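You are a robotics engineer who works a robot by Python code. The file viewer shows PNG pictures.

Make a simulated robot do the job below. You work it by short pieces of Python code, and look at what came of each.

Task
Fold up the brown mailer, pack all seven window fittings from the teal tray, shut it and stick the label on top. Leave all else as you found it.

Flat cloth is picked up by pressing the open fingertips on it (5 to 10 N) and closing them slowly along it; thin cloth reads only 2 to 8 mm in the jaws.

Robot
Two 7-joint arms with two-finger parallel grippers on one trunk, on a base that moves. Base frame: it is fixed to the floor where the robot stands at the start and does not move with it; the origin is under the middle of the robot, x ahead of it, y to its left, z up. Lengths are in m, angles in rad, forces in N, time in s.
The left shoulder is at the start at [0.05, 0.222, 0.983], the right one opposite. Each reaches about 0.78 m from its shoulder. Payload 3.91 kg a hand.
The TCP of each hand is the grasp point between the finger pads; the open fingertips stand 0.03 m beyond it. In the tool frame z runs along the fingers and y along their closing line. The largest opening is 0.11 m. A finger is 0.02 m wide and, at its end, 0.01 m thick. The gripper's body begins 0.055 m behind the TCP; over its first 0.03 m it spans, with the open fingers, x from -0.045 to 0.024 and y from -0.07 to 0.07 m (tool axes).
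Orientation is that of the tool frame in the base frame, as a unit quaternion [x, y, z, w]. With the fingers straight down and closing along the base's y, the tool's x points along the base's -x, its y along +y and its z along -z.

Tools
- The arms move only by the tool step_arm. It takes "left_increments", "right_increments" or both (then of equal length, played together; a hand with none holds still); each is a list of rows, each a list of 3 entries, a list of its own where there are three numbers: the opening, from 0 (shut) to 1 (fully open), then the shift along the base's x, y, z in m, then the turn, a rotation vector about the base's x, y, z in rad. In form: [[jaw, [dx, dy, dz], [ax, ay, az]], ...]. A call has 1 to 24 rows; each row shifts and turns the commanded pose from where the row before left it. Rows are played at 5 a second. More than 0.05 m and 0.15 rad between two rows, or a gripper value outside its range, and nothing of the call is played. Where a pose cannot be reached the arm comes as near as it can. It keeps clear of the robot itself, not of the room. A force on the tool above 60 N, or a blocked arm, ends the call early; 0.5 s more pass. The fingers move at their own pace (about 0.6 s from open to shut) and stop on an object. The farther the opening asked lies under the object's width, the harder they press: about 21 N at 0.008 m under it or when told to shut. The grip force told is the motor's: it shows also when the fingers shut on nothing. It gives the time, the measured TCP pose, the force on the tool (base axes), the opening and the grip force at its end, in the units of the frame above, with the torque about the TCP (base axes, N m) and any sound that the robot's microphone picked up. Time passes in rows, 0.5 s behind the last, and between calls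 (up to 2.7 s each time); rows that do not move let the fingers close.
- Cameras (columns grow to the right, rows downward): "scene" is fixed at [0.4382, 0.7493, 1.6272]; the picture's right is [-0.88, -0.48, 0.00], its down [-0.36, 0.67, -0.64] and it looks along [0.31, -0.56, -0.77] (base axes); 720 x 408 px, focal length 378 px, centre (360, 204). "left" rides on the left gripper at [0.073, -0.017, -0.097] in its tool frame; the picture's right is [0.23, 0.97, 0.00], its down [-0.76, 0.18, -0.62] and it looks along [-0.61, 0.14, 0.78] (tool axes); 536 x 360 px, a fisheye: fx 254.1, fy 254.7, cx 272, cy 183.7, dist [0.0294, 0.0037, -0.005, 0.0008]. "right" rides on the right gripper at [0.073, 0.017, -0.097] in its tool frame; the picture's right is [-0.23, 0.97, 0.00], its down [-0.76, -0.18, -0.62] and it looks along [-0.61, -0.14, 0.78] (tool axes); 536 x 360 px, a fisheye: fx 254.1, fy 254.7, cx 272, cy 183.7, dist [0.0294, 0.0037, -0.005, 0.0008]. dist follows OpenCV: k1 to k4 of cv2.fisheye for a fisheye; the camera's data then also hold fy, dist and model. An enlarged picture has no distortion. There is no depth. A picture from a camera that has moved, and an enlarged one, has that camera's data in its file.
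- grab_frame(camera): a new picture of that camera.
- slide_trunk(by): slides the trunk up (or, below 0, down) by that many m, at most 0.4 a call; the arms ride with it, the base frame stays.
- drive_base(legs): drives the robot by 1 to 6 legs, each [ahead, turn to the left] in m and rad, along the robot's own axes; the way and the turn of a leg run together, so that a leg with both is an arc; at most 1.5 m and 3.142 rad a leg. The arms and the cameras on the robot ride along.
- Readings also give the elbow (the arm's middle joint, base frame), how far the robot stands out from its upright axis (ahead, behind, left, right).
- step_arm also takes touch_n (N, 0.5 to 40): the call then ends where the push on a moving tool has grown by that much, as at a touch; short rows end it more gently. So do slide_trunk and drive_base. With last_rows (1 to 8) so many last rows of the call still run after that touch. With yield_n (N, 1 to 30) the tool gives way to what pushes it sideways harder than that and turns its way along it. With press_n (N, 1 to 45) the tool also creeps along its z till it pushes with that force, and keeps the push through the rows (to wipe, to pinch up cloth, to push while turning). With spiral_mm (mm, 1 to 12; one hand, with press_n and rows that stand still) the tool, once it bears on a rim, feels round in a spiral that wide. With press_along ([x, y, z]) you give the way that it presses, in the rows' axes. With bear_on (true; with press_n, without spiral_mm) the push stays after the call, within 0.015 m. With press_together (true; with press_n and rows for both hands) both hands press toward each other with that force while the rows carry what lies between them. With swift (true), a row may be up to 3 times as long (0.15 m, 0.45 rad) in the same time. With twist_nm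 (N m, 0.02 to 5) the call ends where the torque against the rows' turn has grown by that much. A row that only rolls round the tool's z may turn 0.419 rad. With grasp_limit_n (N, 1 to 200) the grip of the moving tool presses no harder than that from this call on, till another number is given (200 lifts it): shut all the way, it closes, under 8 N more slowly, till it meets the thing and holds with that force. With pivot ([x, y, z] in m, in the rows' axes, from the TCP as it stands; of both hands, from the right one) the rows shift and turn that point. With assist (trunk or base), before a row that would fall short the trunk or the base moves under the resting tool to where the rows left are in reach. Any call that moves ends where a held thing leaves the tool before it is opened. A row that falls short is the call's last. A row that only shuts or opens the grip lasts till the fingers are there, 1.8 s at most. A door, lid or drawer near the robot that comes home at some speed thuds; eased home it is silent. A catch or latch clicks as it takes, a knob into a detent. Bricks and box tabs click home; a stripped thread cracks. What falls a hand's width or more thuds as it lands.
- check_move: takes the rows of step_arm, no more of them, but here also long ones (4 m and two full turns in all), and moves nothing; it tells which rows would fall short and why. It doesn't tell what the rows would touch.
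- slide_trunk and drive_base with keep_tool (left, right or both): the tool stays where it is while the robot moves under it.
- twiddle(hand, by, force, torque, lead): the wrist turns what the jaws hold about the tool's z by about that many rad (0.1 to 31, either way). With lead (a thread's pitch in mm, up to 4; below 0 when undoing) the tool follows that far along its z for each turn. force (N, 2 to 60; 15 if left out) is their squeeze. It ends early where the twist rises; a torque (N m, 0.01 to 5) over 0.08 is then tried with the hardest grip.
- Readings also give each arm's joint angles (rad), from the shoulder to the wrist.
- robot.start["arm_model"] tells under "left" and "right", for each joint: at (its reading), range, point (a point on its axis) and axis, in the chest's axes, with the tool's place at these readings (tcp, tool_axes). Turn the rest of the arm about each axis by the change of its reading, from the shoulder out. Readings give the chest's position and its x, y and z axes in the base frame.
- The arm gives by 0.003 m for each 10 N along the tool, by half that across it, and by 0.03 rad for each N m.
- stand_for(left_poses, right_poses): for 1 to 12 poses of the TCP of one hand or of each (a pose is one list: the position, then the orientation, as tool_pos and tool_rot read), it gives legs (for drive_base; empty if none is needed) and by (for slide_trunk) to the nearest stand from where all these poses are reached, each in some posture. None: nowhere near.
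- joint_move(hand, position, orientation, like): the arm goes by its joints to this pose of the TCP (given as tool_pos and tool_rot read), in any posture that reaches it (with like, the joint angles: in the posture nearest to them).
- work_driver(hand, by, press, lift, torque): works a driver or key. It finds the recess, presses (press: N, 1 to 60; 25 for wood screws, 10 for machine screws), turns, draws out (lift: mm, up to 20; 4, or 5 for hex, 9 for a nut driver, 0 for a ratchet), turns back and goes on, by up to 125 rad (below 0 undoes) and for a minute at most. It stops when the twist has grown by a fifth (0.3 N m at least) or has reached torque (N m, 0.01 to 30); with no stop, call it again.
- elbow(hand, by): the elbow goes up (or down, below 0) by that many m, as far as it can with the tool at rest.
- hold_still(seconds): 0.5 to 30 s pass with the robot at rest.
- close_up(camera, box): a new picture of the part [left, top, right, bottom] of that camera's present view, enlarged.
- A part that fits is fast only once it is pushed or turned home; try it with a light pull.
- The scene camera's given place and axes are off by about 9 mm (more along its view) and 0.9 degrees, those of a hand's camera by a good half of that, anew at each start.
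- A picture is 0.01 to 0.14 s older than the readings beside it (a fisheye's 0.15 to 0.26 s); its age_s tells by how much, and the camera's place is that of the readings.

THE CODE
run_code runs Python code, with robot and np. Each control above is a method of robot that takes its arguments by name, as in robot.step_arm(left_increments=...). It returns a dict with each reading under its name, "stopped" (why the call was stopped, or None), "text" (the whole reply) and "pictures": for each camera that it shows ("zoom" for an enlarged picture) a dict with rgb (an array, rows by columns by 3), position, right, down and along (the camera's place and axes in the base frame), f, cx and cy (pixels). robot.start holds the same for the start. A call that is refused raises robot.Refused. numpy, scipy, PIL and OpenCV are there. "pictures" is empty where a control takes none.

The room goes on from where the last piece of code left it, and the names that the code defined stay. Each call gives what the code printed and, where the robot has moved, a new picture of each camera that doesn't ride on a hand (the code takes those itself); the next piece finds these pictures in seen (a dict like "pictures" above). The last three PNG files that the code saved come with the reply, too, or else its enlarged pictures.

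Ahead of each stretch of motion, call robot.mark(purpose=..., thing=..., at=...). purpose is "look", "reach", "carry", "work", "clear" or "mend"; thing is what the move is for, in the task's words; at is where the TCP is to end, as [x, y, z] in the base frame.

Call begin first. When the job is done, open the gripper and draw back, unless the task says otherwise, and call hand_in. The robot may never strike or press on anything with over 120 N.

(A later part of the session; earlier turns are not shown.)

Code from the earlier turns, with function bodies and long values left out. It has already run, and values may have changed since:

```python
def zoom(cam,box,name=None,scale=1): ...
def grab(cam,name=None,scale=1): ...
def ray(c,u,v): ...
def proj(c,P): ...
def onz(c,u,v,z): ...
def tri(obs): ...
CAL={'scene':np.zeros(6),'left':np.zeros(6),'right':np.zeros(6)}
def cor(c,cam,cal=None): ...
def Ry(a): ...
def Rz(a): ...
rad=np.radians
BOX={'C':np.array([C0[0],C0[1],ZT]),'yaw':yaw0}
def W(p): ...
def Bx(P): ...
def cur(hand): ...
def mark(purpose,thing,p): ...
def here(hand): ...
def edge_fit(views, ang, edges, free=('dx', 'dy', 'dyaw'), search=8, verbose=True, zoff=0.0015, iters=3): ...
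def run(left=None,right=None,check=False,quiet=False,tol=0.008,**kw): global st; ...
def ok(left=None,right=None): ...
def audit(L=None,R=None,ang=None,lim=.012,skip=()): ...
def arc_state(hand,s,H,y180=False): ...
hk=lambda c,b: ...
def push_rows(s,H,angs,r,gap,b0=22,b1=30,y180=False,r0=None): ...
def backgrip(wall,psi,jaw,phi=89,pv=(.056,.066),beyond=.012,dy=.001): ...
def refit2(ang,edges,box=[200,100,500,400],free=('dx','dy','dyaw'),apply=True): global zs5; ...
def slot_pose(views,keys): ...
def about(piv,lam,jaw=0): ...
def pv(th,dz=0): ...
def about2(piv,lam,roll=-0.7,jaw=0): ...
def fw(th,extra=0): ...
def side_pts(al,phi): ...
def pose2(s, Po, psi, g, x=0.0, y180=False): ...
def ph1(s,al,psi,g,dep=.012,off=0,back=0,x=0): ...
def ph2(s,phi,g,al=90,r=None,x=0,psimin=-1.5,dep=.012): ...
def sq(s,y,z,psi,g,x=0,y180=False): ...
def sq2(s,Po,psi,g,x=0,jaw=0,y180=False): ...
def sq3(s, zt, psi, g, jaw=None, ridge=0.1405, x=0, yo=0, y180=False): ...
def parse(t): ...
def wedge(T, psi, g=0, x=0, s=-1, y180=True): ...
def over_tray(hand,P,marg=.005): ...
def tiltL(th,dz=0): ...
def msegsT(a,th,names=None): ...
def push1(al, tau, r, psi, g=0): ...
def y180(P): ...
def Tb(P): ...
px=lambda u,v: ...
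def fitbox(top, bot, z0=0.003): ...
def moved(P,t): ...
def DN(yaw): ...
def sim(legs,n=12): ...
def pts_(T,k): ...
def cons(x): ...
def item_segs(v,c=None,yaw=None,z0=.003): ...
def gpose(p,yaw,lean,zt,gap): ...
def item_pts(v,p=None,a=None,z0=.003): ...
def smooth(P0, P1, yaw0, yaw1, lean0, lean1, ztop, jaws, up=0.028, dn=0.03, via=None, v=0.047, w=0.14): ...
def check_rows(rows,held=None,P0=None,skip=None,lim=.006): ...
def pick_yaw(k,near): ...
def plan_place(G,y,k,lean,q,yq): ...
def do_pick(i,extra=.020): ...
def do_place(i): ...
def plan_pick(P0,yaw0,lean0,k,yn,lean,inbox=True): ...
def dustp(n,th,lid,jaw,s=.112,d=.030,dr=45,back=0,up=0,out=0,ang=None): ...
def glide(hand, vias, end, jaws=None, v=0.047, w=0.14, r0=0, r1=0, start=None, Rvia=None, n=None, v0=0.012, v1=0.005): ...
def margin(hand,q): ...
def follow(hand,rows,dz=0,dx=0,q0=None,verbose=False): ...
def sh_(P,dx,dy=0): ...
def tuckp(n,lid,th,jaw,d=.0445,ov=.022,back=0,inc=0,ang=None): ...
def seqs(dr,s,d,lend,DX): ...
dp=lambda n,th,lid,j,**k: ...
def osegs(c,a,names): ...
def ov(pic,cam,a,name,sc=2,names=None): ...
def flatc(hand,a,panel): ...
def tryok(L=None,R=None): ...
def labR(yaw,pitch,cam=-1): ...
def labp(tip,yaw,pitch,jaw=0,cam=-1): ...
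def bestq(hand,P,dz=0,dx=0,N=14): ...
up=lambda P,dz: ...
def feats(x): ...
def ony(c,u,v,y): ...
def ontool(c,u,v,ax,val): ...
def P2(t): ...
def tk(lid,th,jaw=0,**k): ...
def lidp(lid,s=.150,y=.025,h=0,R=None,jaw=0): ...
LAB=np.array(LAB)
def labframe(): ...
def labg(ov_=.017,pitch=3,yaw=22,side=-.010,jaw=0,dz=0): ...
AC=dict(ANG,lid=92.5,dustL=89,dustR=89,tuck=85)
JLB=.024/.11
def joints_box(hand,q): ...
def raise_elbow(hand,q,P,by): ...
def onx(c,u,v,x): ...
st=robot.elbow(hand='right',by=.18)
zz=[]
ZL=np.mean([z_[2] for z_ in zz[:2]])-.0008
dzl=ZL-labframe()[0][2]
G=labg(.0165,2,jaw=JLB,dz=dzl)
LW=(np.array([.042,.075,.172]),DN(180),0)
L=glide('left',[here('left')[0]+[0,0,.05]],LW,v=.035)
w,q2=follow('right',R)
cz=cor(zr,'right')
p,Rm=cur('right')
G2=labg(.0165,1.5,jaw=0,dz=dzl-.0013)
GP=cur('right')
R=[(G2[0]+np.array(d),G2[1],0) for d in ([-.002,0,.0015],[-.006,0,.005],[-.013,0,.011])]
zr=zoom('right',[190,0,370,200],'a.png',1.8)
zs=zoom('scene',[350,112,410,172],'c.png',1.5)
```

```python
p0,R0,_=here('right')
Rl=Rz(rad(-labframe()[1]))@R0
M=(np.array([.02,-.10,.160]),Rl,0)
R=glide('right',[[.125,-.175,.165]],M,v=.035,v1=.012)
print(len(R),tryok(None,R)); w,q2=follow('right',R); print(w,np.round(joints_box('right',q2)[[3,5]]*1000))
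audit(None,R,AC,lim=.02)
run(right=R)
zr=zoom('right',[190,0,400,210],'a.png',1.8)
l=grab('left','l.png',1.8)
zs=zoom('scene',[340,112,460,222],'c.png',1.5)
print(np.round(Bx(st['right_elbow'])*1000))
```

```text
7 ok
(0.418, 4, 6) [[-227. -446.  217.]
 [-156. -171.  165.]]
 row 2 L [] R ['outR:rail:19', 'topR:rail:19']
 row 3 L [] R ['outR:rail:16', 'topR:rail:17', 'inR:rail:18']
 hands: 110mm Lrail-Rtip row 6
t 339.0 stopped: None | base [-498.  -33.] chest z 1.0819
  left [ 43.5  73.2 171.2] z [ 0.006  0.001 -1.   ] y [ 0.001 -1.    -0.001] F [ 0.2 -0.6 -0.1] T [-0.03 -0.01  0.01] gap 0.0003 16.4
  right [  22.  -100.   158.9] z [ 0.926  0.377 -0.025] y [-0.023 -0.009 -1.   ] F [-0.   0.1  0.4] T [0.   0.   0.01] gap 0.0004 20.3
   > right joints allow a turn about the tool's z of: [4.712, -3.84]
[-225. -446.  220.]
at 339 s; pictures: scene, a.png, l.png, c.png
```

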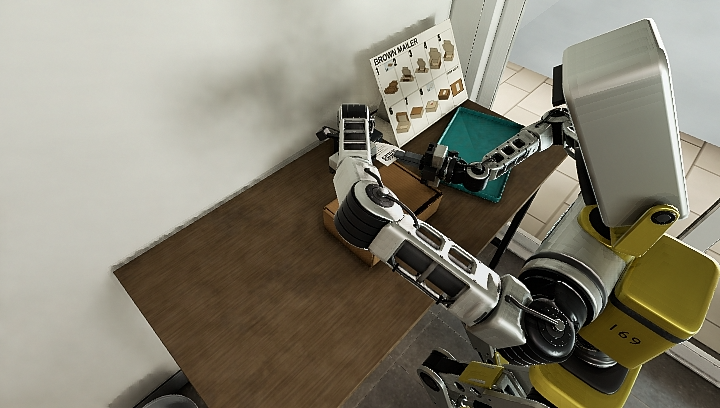

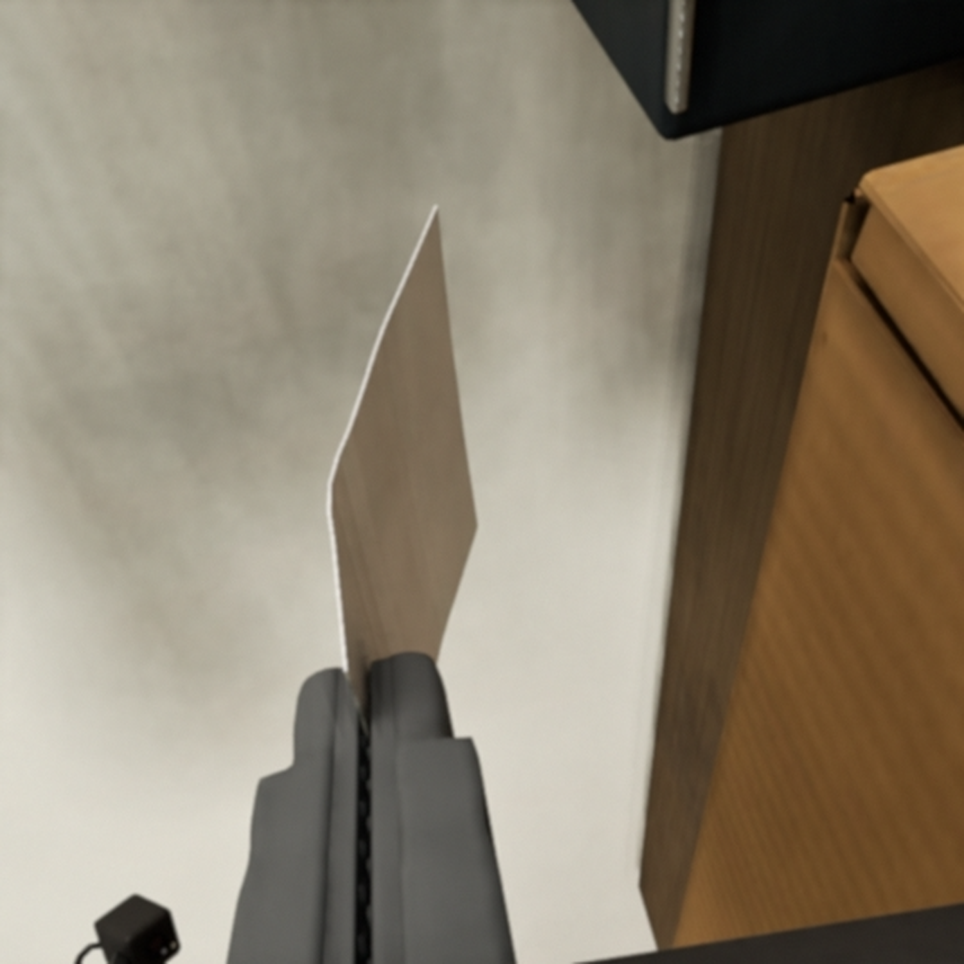

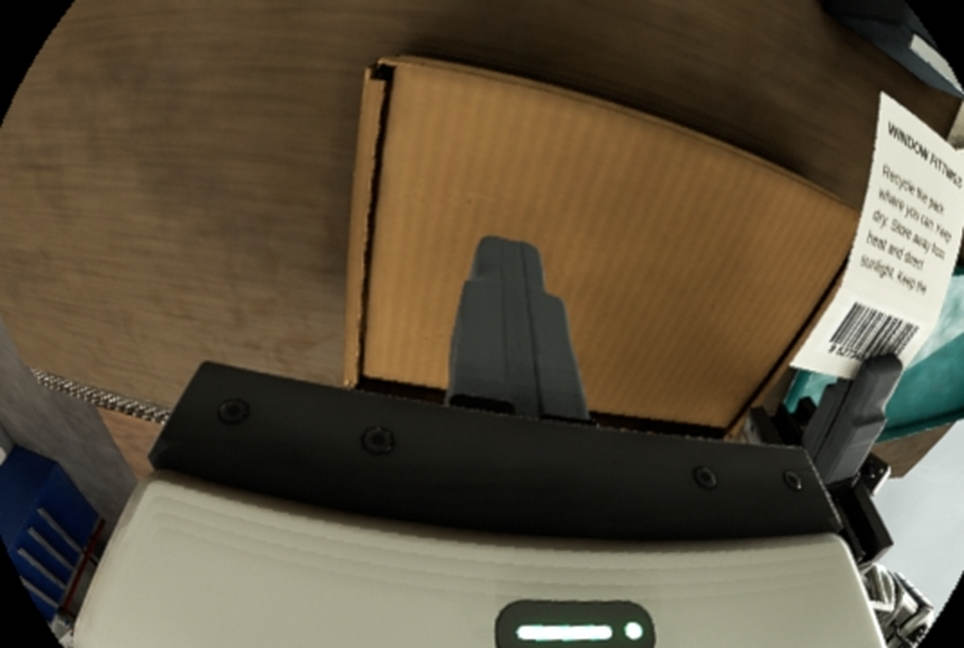

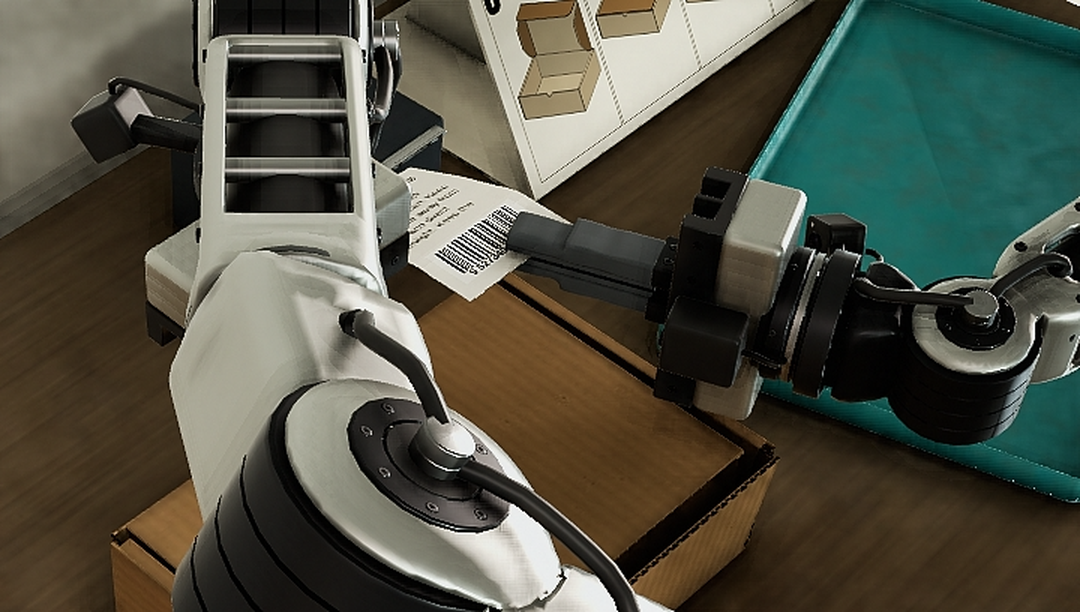

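```python
cz=cor(zr,'right'); cl=cor(l,'left'); cs=cor(zs,'scene'); p,Rm=cur('right')
zl=zoom('left',[430,40,536,220],'l.png',1.8)
X,res=tri([(cz,477/1.8,525/1.8),(cl,882/1.8,92/1.8)]); FL=Bx(X); print('far left',np.round(FL*1000,1),np.array(res)*1000)
X,res=tri([(cs,470/1.5,302/1.5),(cl,790/1.8,365/1.8)]); NL=Bx(X); print('near left',np.round(NL*1000,1),np.array(res)*1000)
print('tips',np.round((p+.03*Rm[:,2])*1000,1))
for yy in (-.117,):
    print([np.round(ony(cz,u/1.8,v/1.8,yy)*1000,1) for u,v in ((437,205),(388,320),(350,425),(329,490),(333,560),(345,668))])
f=edge_fit([(l,'left'),(zs,'scene')],AC,[('lid',1),('lid',0),('lid',2)],free=('dx','dy','dyaw'),search=4)
ov(l,'left',AC,'b.png',1.8,['front','topL','topR','lid'])
```

```text
far left [144.7 -38.  132.1] [2.2925 2.2925]
near left [ 35.6 -48.1 152.2] [1.1538 1.1538]
tips [ 49.8 -88.7 158.1]
[array([ 135.7, -117. ,  131.7]), array([ 104.2, -117. ,  144.7]), array([  79.4, -117. ,  153.7]), array([  65.8, -117. ,  158.3]), array([  51.1, -117. ,  159. ]), array([  31.1, -117. ,  159.3])]
{'dx': 3.82, 'dy': -0.26, 'dyaw': 0.26} n 104 med|r| 0.63
at 339 s; pictures: l.png, b.png
```

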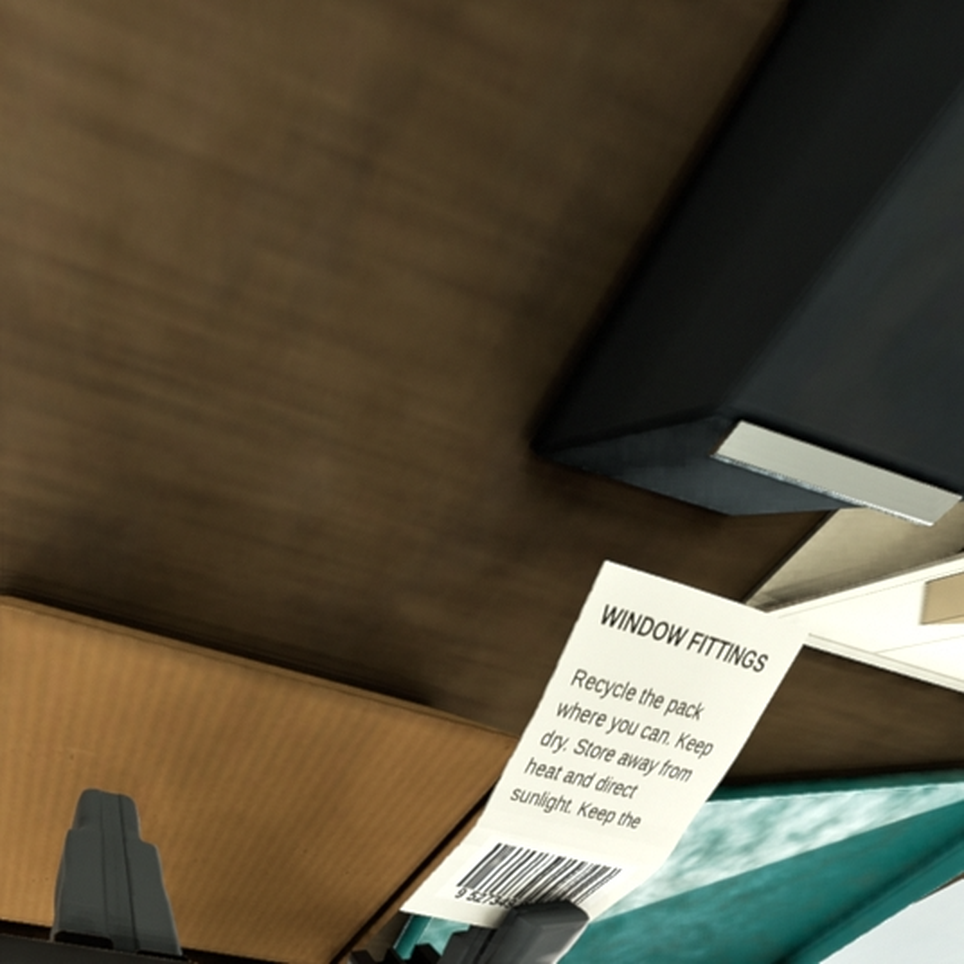

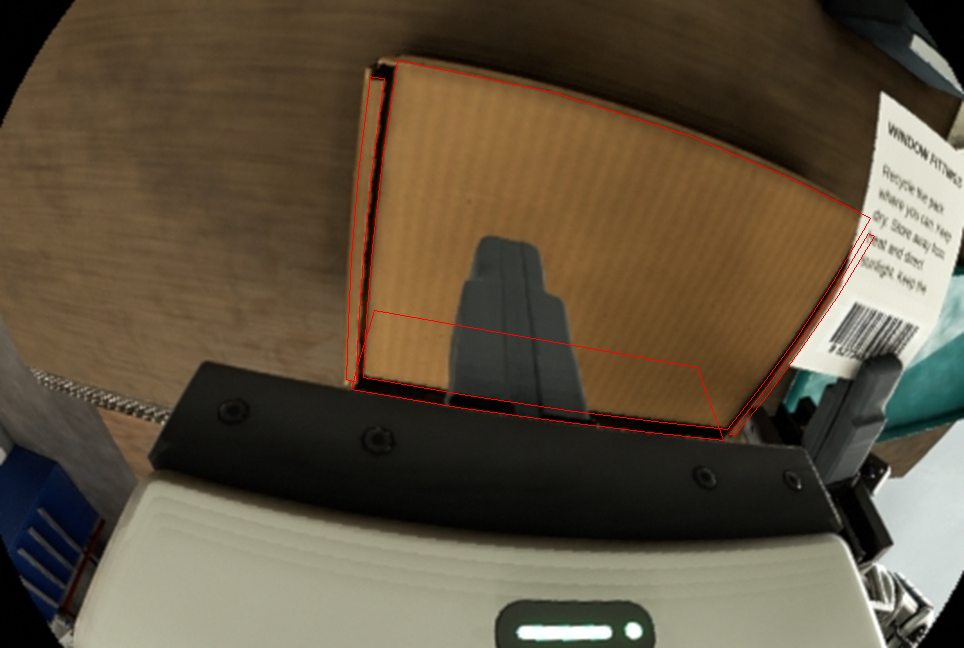

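```python
cl2=cor(zl,'left'); Z0=BOX['C'][2]
for dz in (0,-.003):
    fl=Bx(onz(cl2,605/1.8,561/1.8,Z0+.131+dz)); fr=Bx(onz(cl2,816/1.8,612/1.8,Z0+.131+dz)); nl=Bx(onz(cl2,401/1.8,910/1.8,Z0+.158+dz)); kl=Bx(onz(cl2,476/1.8,828/1.8,Z0+.157+dz)); kr=Bx(onz(cl2,662/1.8,866/1.8,Z0+.157+dz))
    print(np.round(np.array([fl,fr,nl,kl,kr])*1000,1).tolist(), 'yaw left edge',np.degrees(np.arctan2(*(fl-nl)[[1,0]])),'far edge',np.degrees(np.arctan2(*(fl-fr)[[1,0]]))-90,np.linalg.norm(fl-fr))
for nm,a_,b_ in (('fr',(437,205),(816,612)),('kr',(329,490),(662,866)),('fl',(477,525),(605,561))):
    X,res=tri([(cz,a_[0]/1.8,a_[1]/1.8),(cl2,b_[0]/1.8,b_[1]/1.8)]); print(nm,np.round(Bx(X)*1000,1),np.round(np.array(res)*1000,1))
# what the grasp geometry predicts
pg,Rg=GP
for x in LAB: print(np.round((p+Rm@(Rg.T@(Bx(x)-pg)))*1000,1))
```

```text
[[146.5, -41.6, 131.0], [150.7, -113.0, 131.0], [39.4, -43.4, 158.0], [76.2, -43.4, 157.0], [77.5, -119.6, 157.0]] yaw left edge 0.9522612943459206 far edge 3.361241850032741 0.07151999886558073
[[147.1, -44.5, 128.0], [151.4, -117.5, 128.0], [37.3, -47.1, 155.0], [75.1, -47.0, 154.0], [76.4, -125.3, 154.0]] yaw left edge 1.3195838968137474 far edge 3.361241850032755 0.073050590052158
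fr [ 150.1 -110.9  131.3] [1. 1.]
kr [  78.8 -108.4  160.9] [1.8 1.8]
fl [144.8 -37.9 132.1] [2.2 2.2]
[ 32.9 -43.1 156.4]
[  34.3 -119.4  155. ]
[ 149.9 -119.4  154.2]
[149.  -42.6 154.9]
at 339 s; pictures: none, as the robot has not moved
```

```python
print('lid corner z by right cam',np.round(ony(cz,832/1.8,262/1.8,-.128)*1000,1))
p0,R0,_=here('right')
RP=Ry(rad(9))@Rz(rad(-1.3))@R0
def rp(tip,j=0,R=RP): return (np.array(tip)-.03*R[:,2],R,j)
TIP=np.array([-.041,-.009,.0975])
PLC=rp(TIP)
Ra=glide('right',[rp([-.028,-.02,.165])[0],rp([-.033,-.009,.135])[0]],PLC,v=.03,r1=.035,v1=.004)
LA=(np.array([.044,0,.132]),DN(180),0)
n=len(Ra); Lg=glide('left',[[.044,.02,.168]],LA,v=.025)
L=[here('left')]*(n+2-len(Lg))+Lg
print(n,len(L),tryok(L,Ra)); w,q2=follow('right',Ra); print(w,np.round(joints_box('right',q2)[[3,5]]*1000))
audit(None,Ra,AC,lim=.016); audit(L,Ra,AC,lim=-1)
for i in range(len(L)):
    P=Ra[min(i,n-1)]; print(np.round((P[0]+.03*P[1][:,2])*1000,1),np.round(L[i][0]*1000))
```

```text
lid corner z by right cam [  70.8 -128.    87.7]
8 10 ok
(0.258, 4, 3) [[-204. -372.  158.]
 [-243.  -87.  135.]]
 row 6 L [] R ['lid:fing:12']
 row 7 L [] R ['front:fing:14', 'lid:fing:4', 'tuck:fing:9']
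 hands: 77mm Lrail-Rtip row 2
 hands: 70mm Ltip-Rtip row 9
[ 36.2 -78.1 160.1] [ 42.  75. 172.]
[ 17.8 -61.3 161.1] [ 42.  75. 172.]
[ -1.4 -43.4 161. ] [ 42.  75. 172.]
[-20.3 -25.4 158.5] [ 42.  75. 172.]
[-32.  -12.1 141.8] [ 42.  75. 172.]
[-36.4  -9.6 119.4] [ 43.  58. 170.]
[-39.5  -9.1 104.7] [ 43.  36. 164.]
[-41.   -9.   97.5] [ 44.  17. 152.]
[-41.   -9.   97.5] [ 44.   5. 139.]
[-41.   -9.   97.5] [ 44.   0. 132.]
at 339 s; pictures: scene
```

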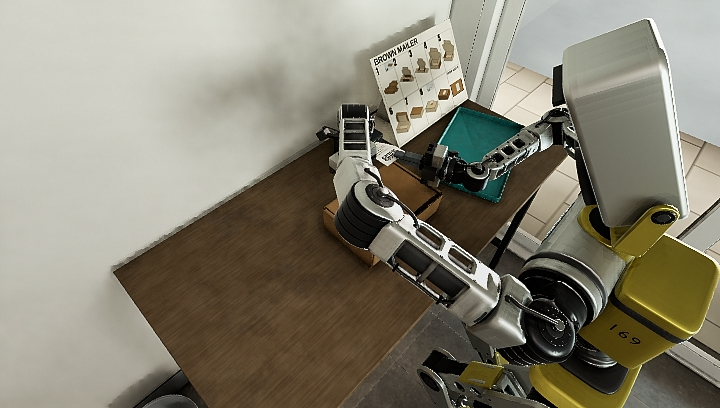

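```python
ov(zr,'right',AC,'a.png',1.8,['front','topR','topL','lid','outR'])
r=grab('right'); ov(r,'right',AC,'r.png',2,['front','topR','topL','lid','outR'])
```

```text
at 339 s; pictures: a.png, r.png
```

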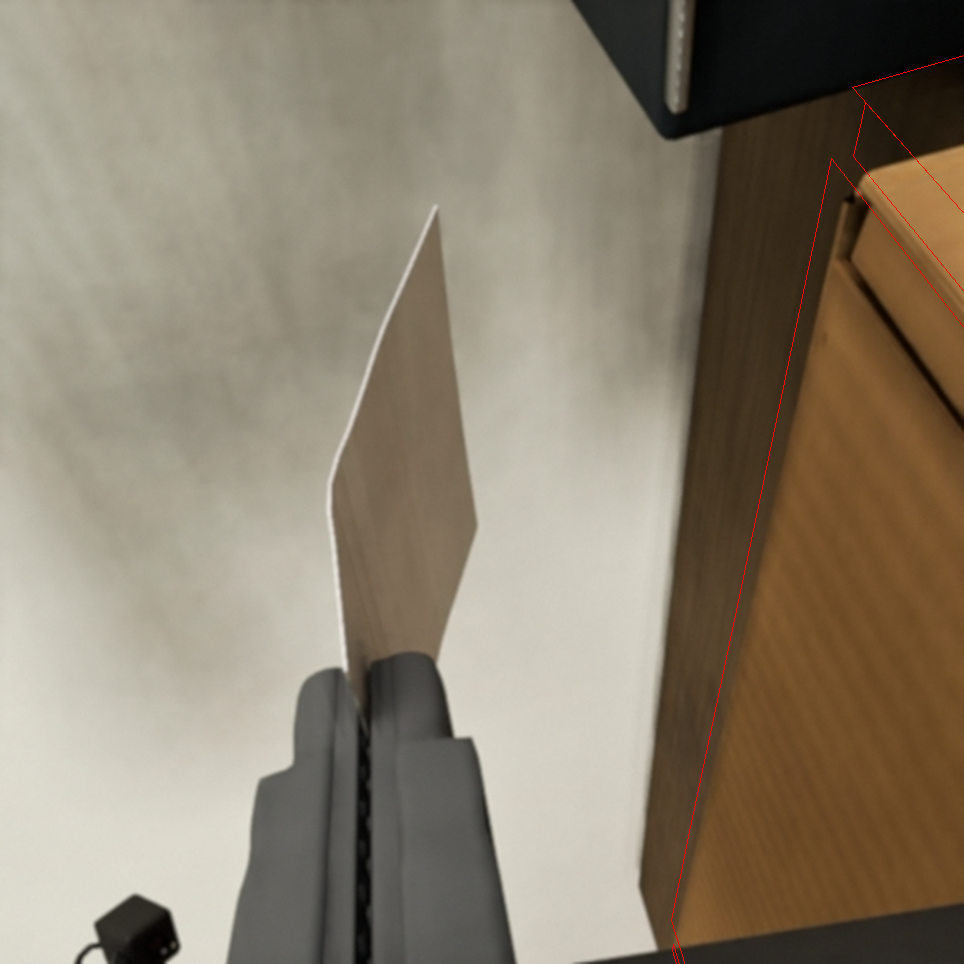

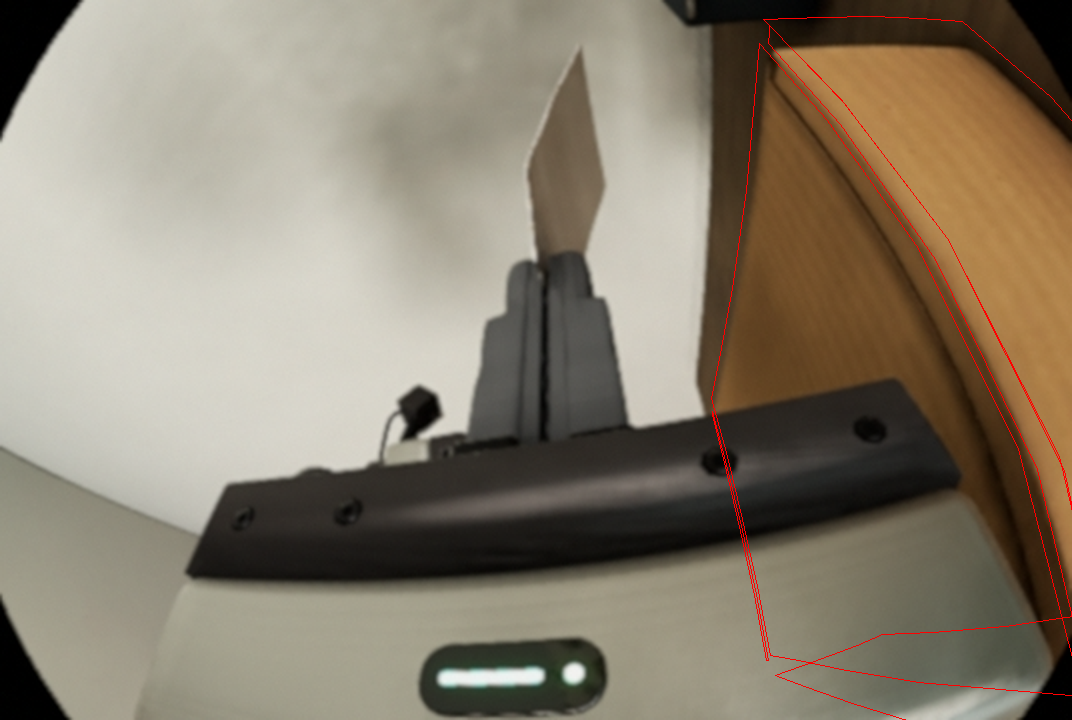

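```python
print('bar L proj',proj(cz,W([.189,-.108,.074]))*1.8,'seen (678,112)')
print('cam pos in tool',Rm.T@(Bx(zr['position'])-p)*1000, CAL)
zs=zoom('scene',[310,110,510,290]); ov(zs,'scene',AC,'c.png',2,['front','topL','topR','outL','lid'])
zc=zoom('scene',[375,150,455,215]); ov(zc,'scene',AC,'b.png',2,['front','topL','topR','outL','lid'])
print(st['text'])
```

```text
bar L proj [672.5907  51.2862] seen (678,112)
cam pos in tool [ 71.2507  16.7654 -99.232 ] {'scene': array([ 0.0123, -0.0091,  0.0053,  0.0121,  0.004 , -0.0199]), 'left': array([-0.0033,  0.0003, -0.0047, -0.0006, -0.0054,  0.0029]), 'right': array([-0.0023,  0.005 , -0.0025,  0.0038, -0.0023, -0.0005])}
time_s: 339.0
left_tool_pos: [0.756, 0.1677, 0.9512]
left_tool_rot: [0.99, -0.14, 0.003, 0.0]
left_ft_force: [0.0, -0.6, -0.1]
left_wrist_torque: [-0.03, 0.0, 0.01]
left_finger_gap: 0.0003
left_grasp_force: 16.4
left_joint angles: [1.925, 0.281, -1.995, 1.175, -1.129, 1.421, 0.764]
left_elbow: [0.5975, 0.4073, 1.1742]
right_tool_pos: [0.6872, 0.0073, 0.9389]
right_tool_rot: [0.532, -0.479, 0.467, -0.519]
right_ft_force: [0.0, 0.1, 0.4]
right_wrist_torque: [0.0, 0.0, 0.01]
right_finger_gap: 0.0004
right_grasp_force: 20.3
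right_joint angles: [1.197, 0.778, -1.656, 2.096, -0.483, -1.005, 0.175]
right_elbow: [0.3536, -0.2565, 0.9999]
right joints allow a turn about the tool's z of: [4.712, -3.84]
trunk travel left (down, up): [-0.323, 0.159]
robot x, y, heading: [0.2064, 0.2162, -0.266]
stands out: [0.642, 0.293, 0.361, 0.478]
chest position: [0.2093, 0.2128, 1.0819]
chest axes: [[0.9669, -0.255, 0.0001], [0.255, 0.9669, 0.0], [-0.0001, 0.0001, 1.0]]
at 339 s; pictures: c.png, b.png
```

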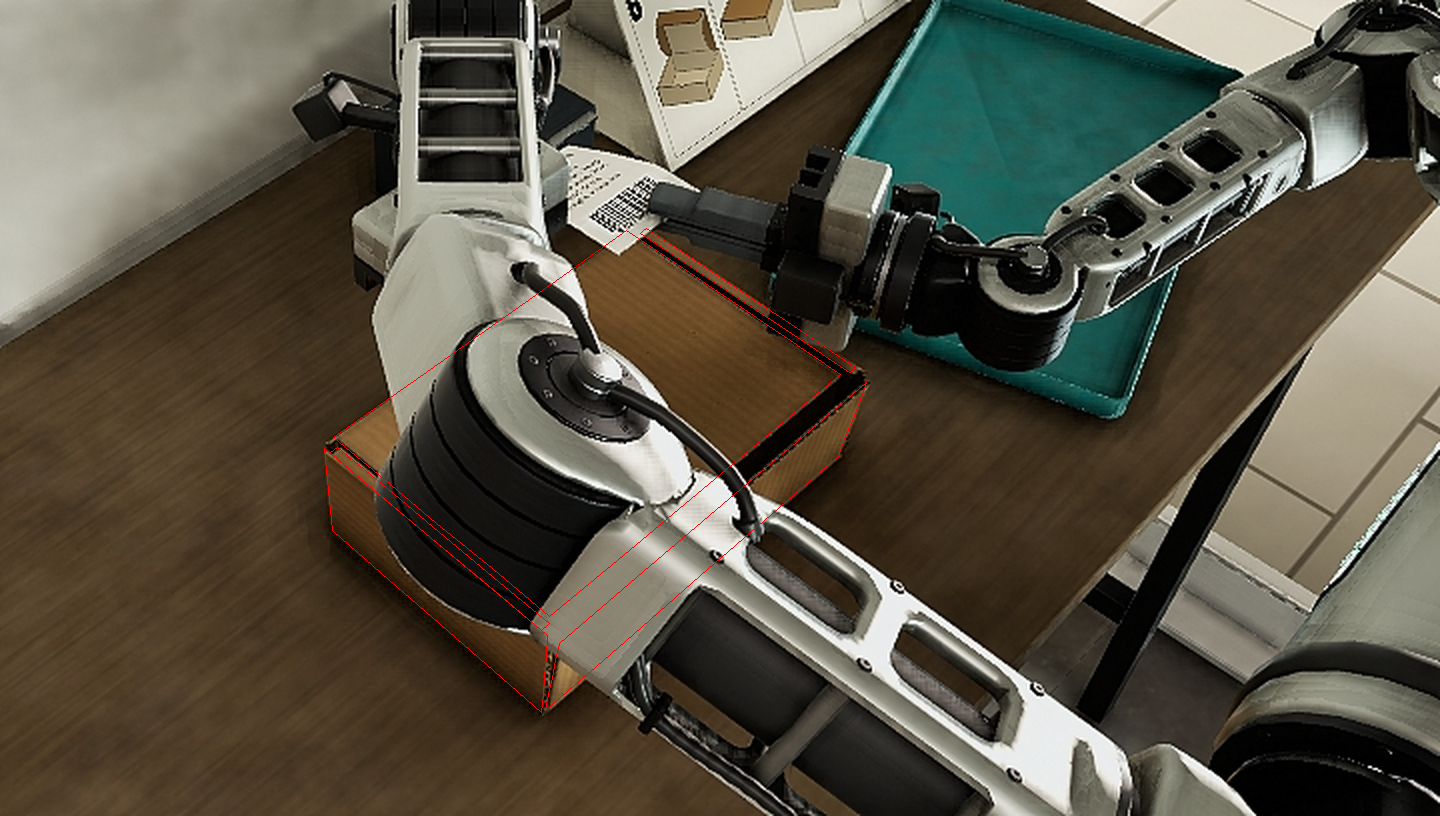

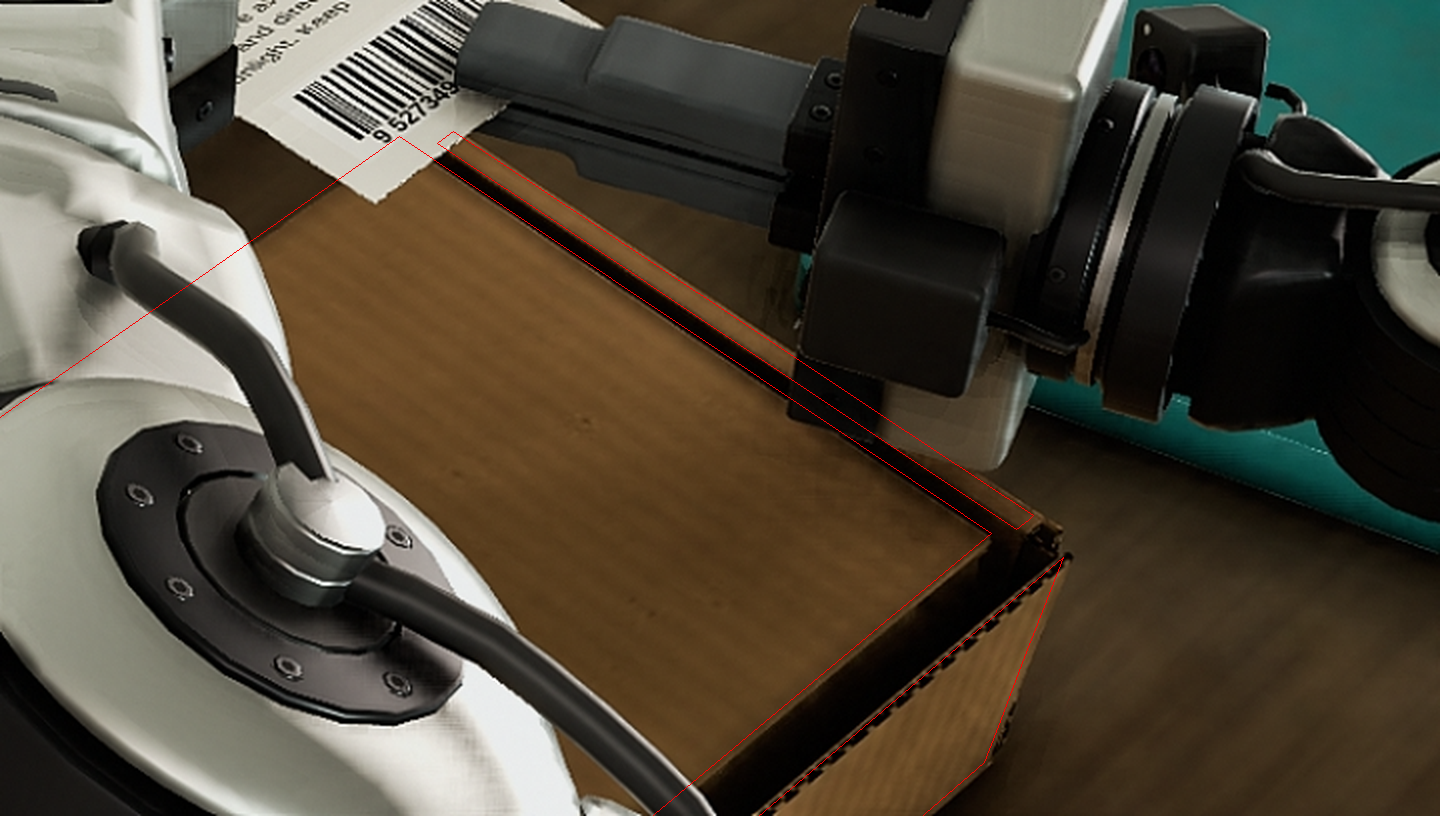

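```python
RP=Ry(rad(9))@Rz(rad(-.8))@R0
def rp(tip,j=0,R=RP): return (np.array(tip)-.03*R[:,2],R,j)
TIP=np.array([-.040,-.0125,.098]); PLC=rp(TIP)
Ra=glide('right',[rp([-.027,-.022,.165])[0],rp([-.032,-.0125,.135])[0]],PLC,v=.028,r1=.035,v1=.002,v0=.012)
n=len(Ra); Lg=glide('left',[[.044,.02,.168]],LA,v=.025)
L=[here('left')]*(n+1-len(Lg))+Lg
ok(L,Ra); print(n,len(L))
for i in range(len(L)):
    P=Ra[min(i,n-1)]; print(np.round((P[0]+.03*P[1][:,2])*1000,1),np.round(L[i][0]*1000))
mark('carry','label',PLC[0])
run(left=L,right=Ra)
zr=zoom('right',[190,0,400,210],'a.png',1.8)
l=grab('left','l.png',1.8)
zs=zoom('scene',[340,150,460,250],'c.png',1.5)
print(np.round(Bx(st['right_elbow'])*1000))
```

```text
8 9
[ 35.4 -77.6 160.2] [ 42.  75. 172.]
[ 16.8 -60.8 161.1] [ 42.  75. 172.]
[ -2.1 -43.6 161. ] [ 42.  75. 172.]
[-20.7 -26.3 158.1] [ 42.  75. 172.]
[-31.3 -14.9 140.1] [ 43.  58. 170.]
[-35.8 -12.9 117.8] [ 43.  36. 164.]
[-38.7 -12.5 103.9] [ 44.  17. 152.]
[-40.  -12.5  98. ] [ 44.   5. 139.]
[-40.  -12.5  98. ] [ 44.   0. 132.]
t 341.1 stopped: None | base [-498.  -33.] chest z 1.0817
  left [ 44.5  -0.8 130.7] z [ 0.004  0.001 -1.   ] y [ 0.001 -1.    -0.001] F [ 0.1  0.3 -0.2] T [-0.01  0.03 -0.04] gap 0.0003 16.4
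  right [-65.3 -22.1 103.1] z [ 0.917  0.361 -0.169] y [-0.177 -0.011 -0.984] F [-0.8 -0.1 -0.4] T [-0.    0.01 -0.01] gap 0.0004 20.9
   > left joints allow a turn about the tool's z of: [3.84, -2.269]
   > right joints allow a turn about the tool's z of: [3.665, -4.014]
[-203. -376.  167.]
at 341 s; pictures: scene, a.png, l.png, c.png
```

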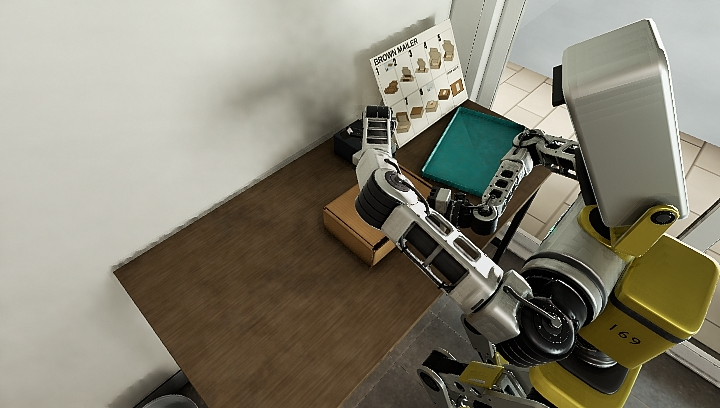

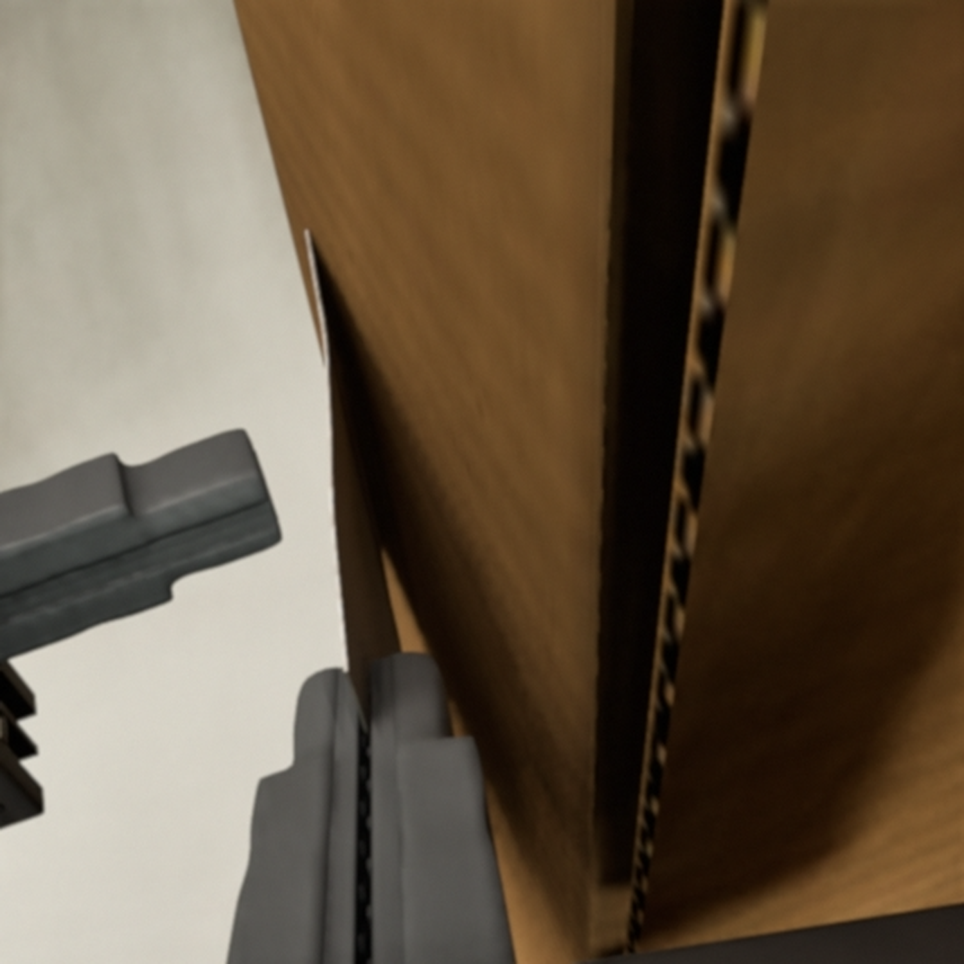

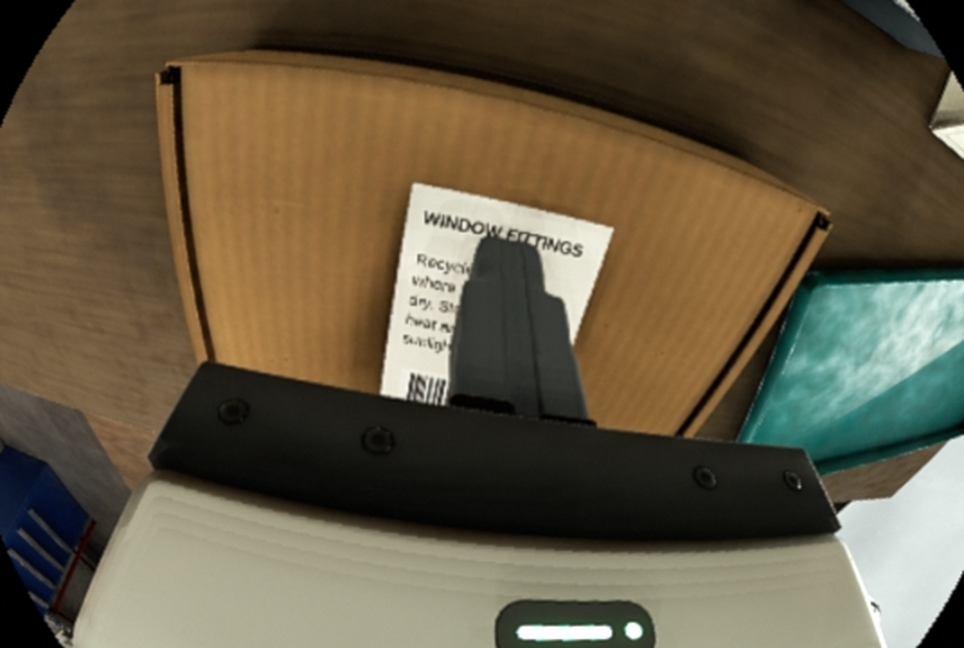

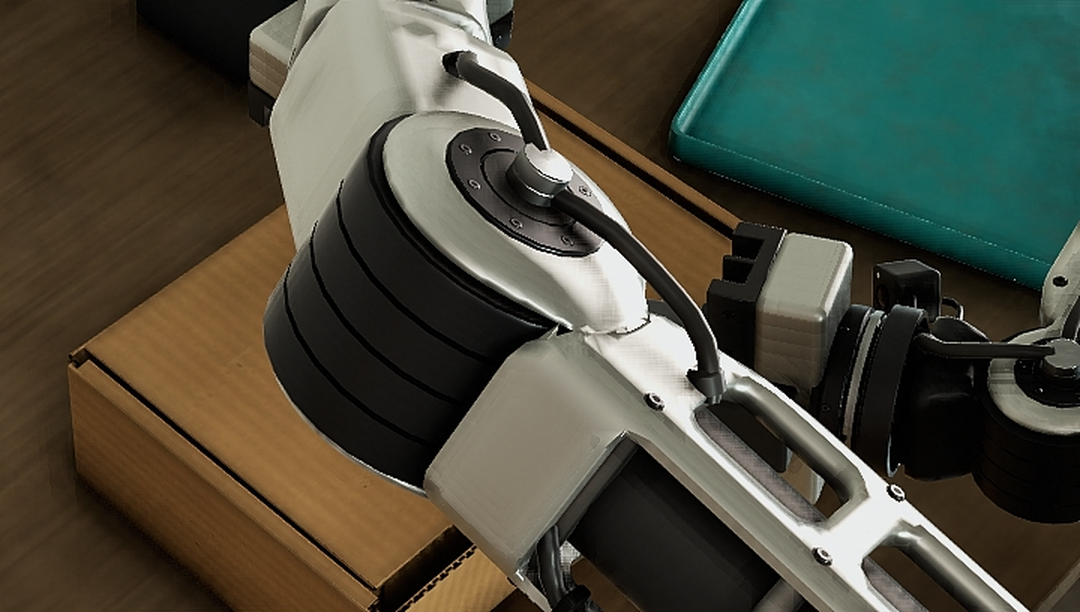

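```python
cl=cor(l,'left')
Q=[Bx(onz(cl,u/1.8,v/1.8,Z0+z_)) for u,v,z_ in ((414,183,.0815),(613,228,.0815),(381,397,.094),(167,62,.081),(822,210,.081))]
print(np.round(np.array(Q)*1000,1))
print('label far edge',np.degrees(np.arctan2(*(Q[0]-Q[1])[[1,0]])),'lid hinge',np.degrees(np.arctan2(*(Q[3]-Q[4])[[1,0]])))
def lp(x,y,z): return (np.array([x,y,z+.03]),DN(180),0)
L=[lp(.044,0,z_) for z_ in (.093,.086,.082,.080,.0785,.0785,.0785)]
mark('work','stick the label on top: press its far end',L[-1][0])
run(left=L)
zr=zoom('right',[190,0,400,210],'a.png',1.8)
```

```text
[[  60.2   32.9   81.5]
 [  59.8  -39.9   81.5]
 [ -34.4   34.1   94. ]
 [  94.   129.3   81. ]
 [  94.2 -125.    81. ]]
label far edge 89.64753441356844 lid hinge 90.05937214349316
t 342.6 stopped: None | base [-498.  -33.] chest z 1.0818
  left [ 45.5  -3.3 111.1] z [ 0.005 -0.003 -1.   ] y [ 0.001 -1.     0.003] F [-0.4 -0.3  5. ] T [ 0.   -0.01 -0.01] gap 0.0003 16.1
  right [-65.2 -22.2 103.3] z [ 0.917  0.361 -0.169] y [-0.177 -0.011 -0.984] F [ 0.9 -0.8  0.1] T [ 0.06 -0.    0.  ] gap 0.0004 20.8
   > left_mean force: [-0.15, 0.47, 4.1]
   > right_mean force: [1.09, -0.49, -0.03]
   > left joints allow a turn about the tool's z of: [3.84, -2.269]
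at 343 s; pictures: scene, a.png
```

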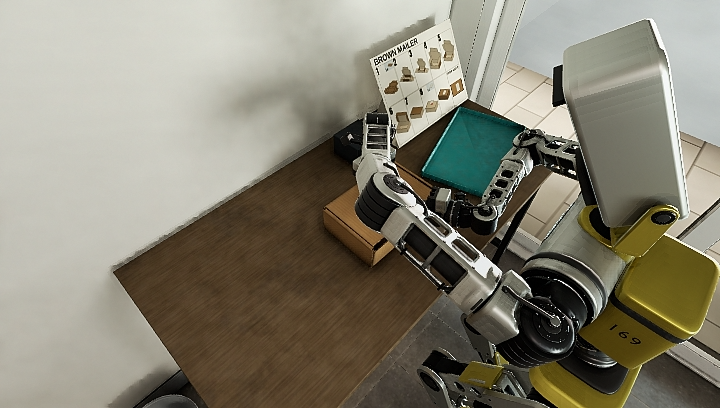

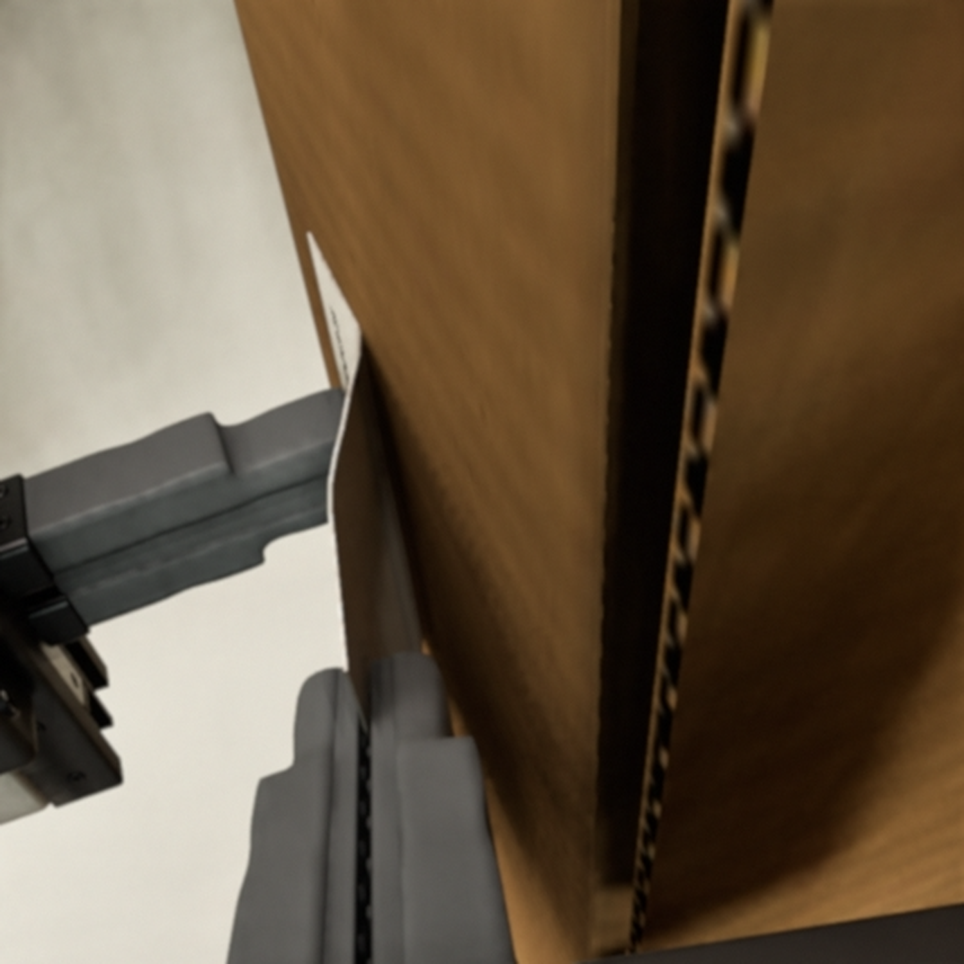

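```python
p0,R0,_=here('right'); J6=.006/.11
REST=(np.array([-.085,-.20,.235]),labR(40,25),1)
R=[(p0+[0,0,.001],R0,J6),(p0+[0,0,.0015]-.002*R0[:,2],R0,J6)]
R+=glide('right',[p0-.04*R0[:,2]+[0,0,.002],[-.125,-.09,.17]],REST,jaws=(J6,1,.55),r0=.04,start=R[-1],v=.04)
L=[lp(.044,0,z_) for z_ in (.077,.076,.076)]
print(len(R),tryok(L,R)); w,q2=follow('right',R); print(w,np.round(joints_box('right',q2)[[3,5]]*1000))
audit(None,R,AC,lim=.014); audit(L,R,AC,lim=-1)
print([np.round((P[0]+.03*P[1][:,2])*1000).tolist() for P in R])
```

```text
11 right hand would fall short: row 6, 7, 8, 9, 10, 11 (row 6: joint 4 at its end (1 is at the shoulder); short by 0.034 m and 0.07 rad; another posture of the arm reaches the last pose; with assist the robot looks for a place from which the rows are in reach)
(-0.053, 4, 6) [[-378. -548.  281.]
 [-217. -311.  315.]]
 row 0 L [] R ['front:fing:12', 'lid:fing:3', 'tuck:fing:7']
 row 1 L [] R ['front:fing:13', 'lid:fing:4', 'tuck:fing:8']
 row 2 L [] R ['lid:fing:8', 'tuck:fing:10']
 hands: 69mm Lfing-Rtip row 0
 hands: 68mm Lfing-Rtip row 0
[[-40.0, -13.0, 99.0], [-42.0, -13.0, 100.0], [-57.0, -20.0, 104.0], [-77.0, -36.0, 118.0], [-90.0, -58.0, 141.0], [-89.0, -85.0, 163.0], [-84.0, -114.0, 182.0], [-77.0, -141.0, 198.0], [-71.0, -162.0, 210.0], [-66.0, -175.0, 218.0], [-64.0, -183.0, 222.0]]
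at 343 s; pictures: scene
```

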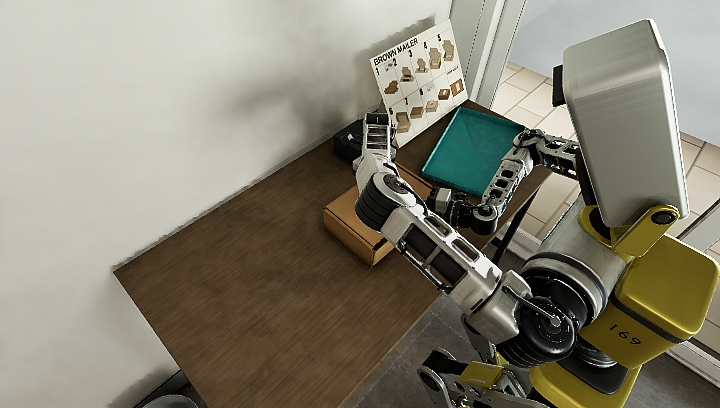

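```python
REST=(np.array([-.02,-.20,.20]),labR(55,25),1)
R=[(p0+[0,0,.001],R0,J6),(p0+[0,0,.0015]-.002*R0[:,2],R0,J6)]
R+=glide('right',[p0-.038*R0[:,2]+[0,0,.002],[-.085,-.09,.165]],REST,jaws=(J6,1,.6),r0=.035,start=R[-1],v=.04)
t_=tryok(L,R); print(len(R),t_); w,q2=follow('right',R); print(w,np.round(joints_box('right',q2)[[3,5]]*1000))
audit(None,R,AC,lim=.014); audit(L,R,AC,lim=-1)
print([np.round((P[0]+.03*P[1][:,2])*1000).tolist() for P in R])
```

```text
11 ok
(0.062, 4, 5) [[-329. -532.  329.]
 [-119. -341.  280.]]
 row 0 L [] R ['front:fing:12', 'lid:fing:3', 'tuck:fing:7']
 row 1 L [] R ['front:fing:13', 'lid:fing:4', 'tuck:fing:8']
 row 2 L [] R ['lid:fing:8', 'tuck:fing:10']
 hands: 61mm Lbody-Rtip row 6
 hands: 64mm Lbody-Rtip row 6
[[-40.0, -13.0, 99.0], [-42.0, -13.0, 100.0], [-56.0, -20.0, 104.0], [-68.0, -38.0, 119.0], [-63.0, -61.0, 141.0], [-51.0, -87.0, 156.0], [-37.0, -114.0, 167.0], [-24.0, -139.0, 176.0], [-15.0, -158.0, 182.0], [-8.0, -171.0, 185.0], [-4.0, -178.0, 187.0]]
at 343 s; pictures: scene
```

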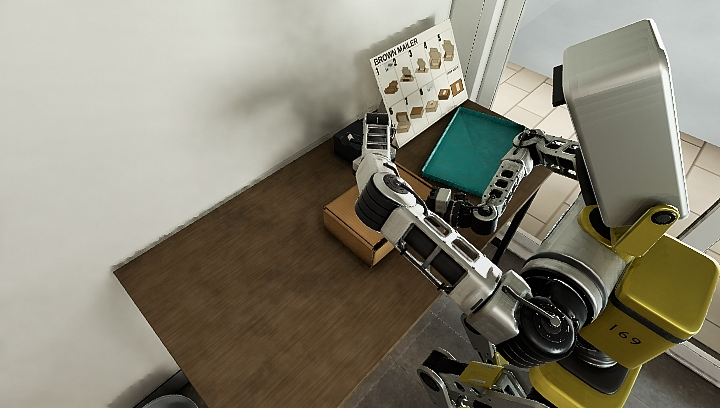

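```python
R=[(p0+[0,0,.001],R0,J6),(p0+[0,0,.0015]-.003*R0[:,2],R0,J6)]
R+=glide('right',[p0-.043*R0[:,2]+[0,0,-.001],[-.080,-.09,.160]],REST,jaws=(J6,1,.6),r0=.035,start=R[-1],v=.04)
ok(L,R); print([np.round((P[0]+.03*P[1][:,2])*1000).tolist() for P in R])
audit(None,R,AC,lim=.008)
mark('clear','label',REST[0])
run(left=L,right=R)
r=grab('right','r.png',1.8)
l=grab('left','l.png',1.8)
print(np.round(Bx(st['right_elbow'])*1000))
```

```text
[[-40.0, -13.0, 99.0], [-43.0, -14.0, 100.0], [-57.0, -21.0, 103.0], [-70.0, -39.0, 116.0], [-62.0, -62.0, 137.0], [-49.0, -87.0, 152.0], [-35.0, -114.0, 164.0], [-23.0, -139.0, 174.0], [-14.0, -158.0, 181.0], [-8.0, -171.0, 185.0], [-4.0, -178.0, 187.0]]
 row 0 L [] R ['lid:fing:3', 'tuck:fing:7']
 row 1 L [] R ['lid:fing:4', 'tuck:fing:8']
 row 2 L [] R ['lid:fing:7']
 hands: 59mm Lbody-Rtip row 6
t 347.1 stopped: None | base [-498.  -33.] chest z 1.0819
  left [ 44.4  -2.9 109.9] z [ 0.007 -0.007 -1.   ] y [ 0.001 -1.     0.007] F [-0.9 -0.5  8.2] T [-0.    0.01  0.  ] gap 0.0003 16.6
  right [ -19.4 -199.6  199.5] z [ 0.52   0.742 -0.424] y [-0.243 -0.347 -0.906] F [ 0.  -0.1  1.4] T [ 0.    0.   -0.02] gap 0.1097 0.0
   > left joints allow a turn about the tool's z of: [3.84, -2.269]
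   > right joints allow a turn about the tool's z of: [4.887, -1.047]
[-331. -528.  242.]
at 347 s; pictures: scene, r.png, l.png
```

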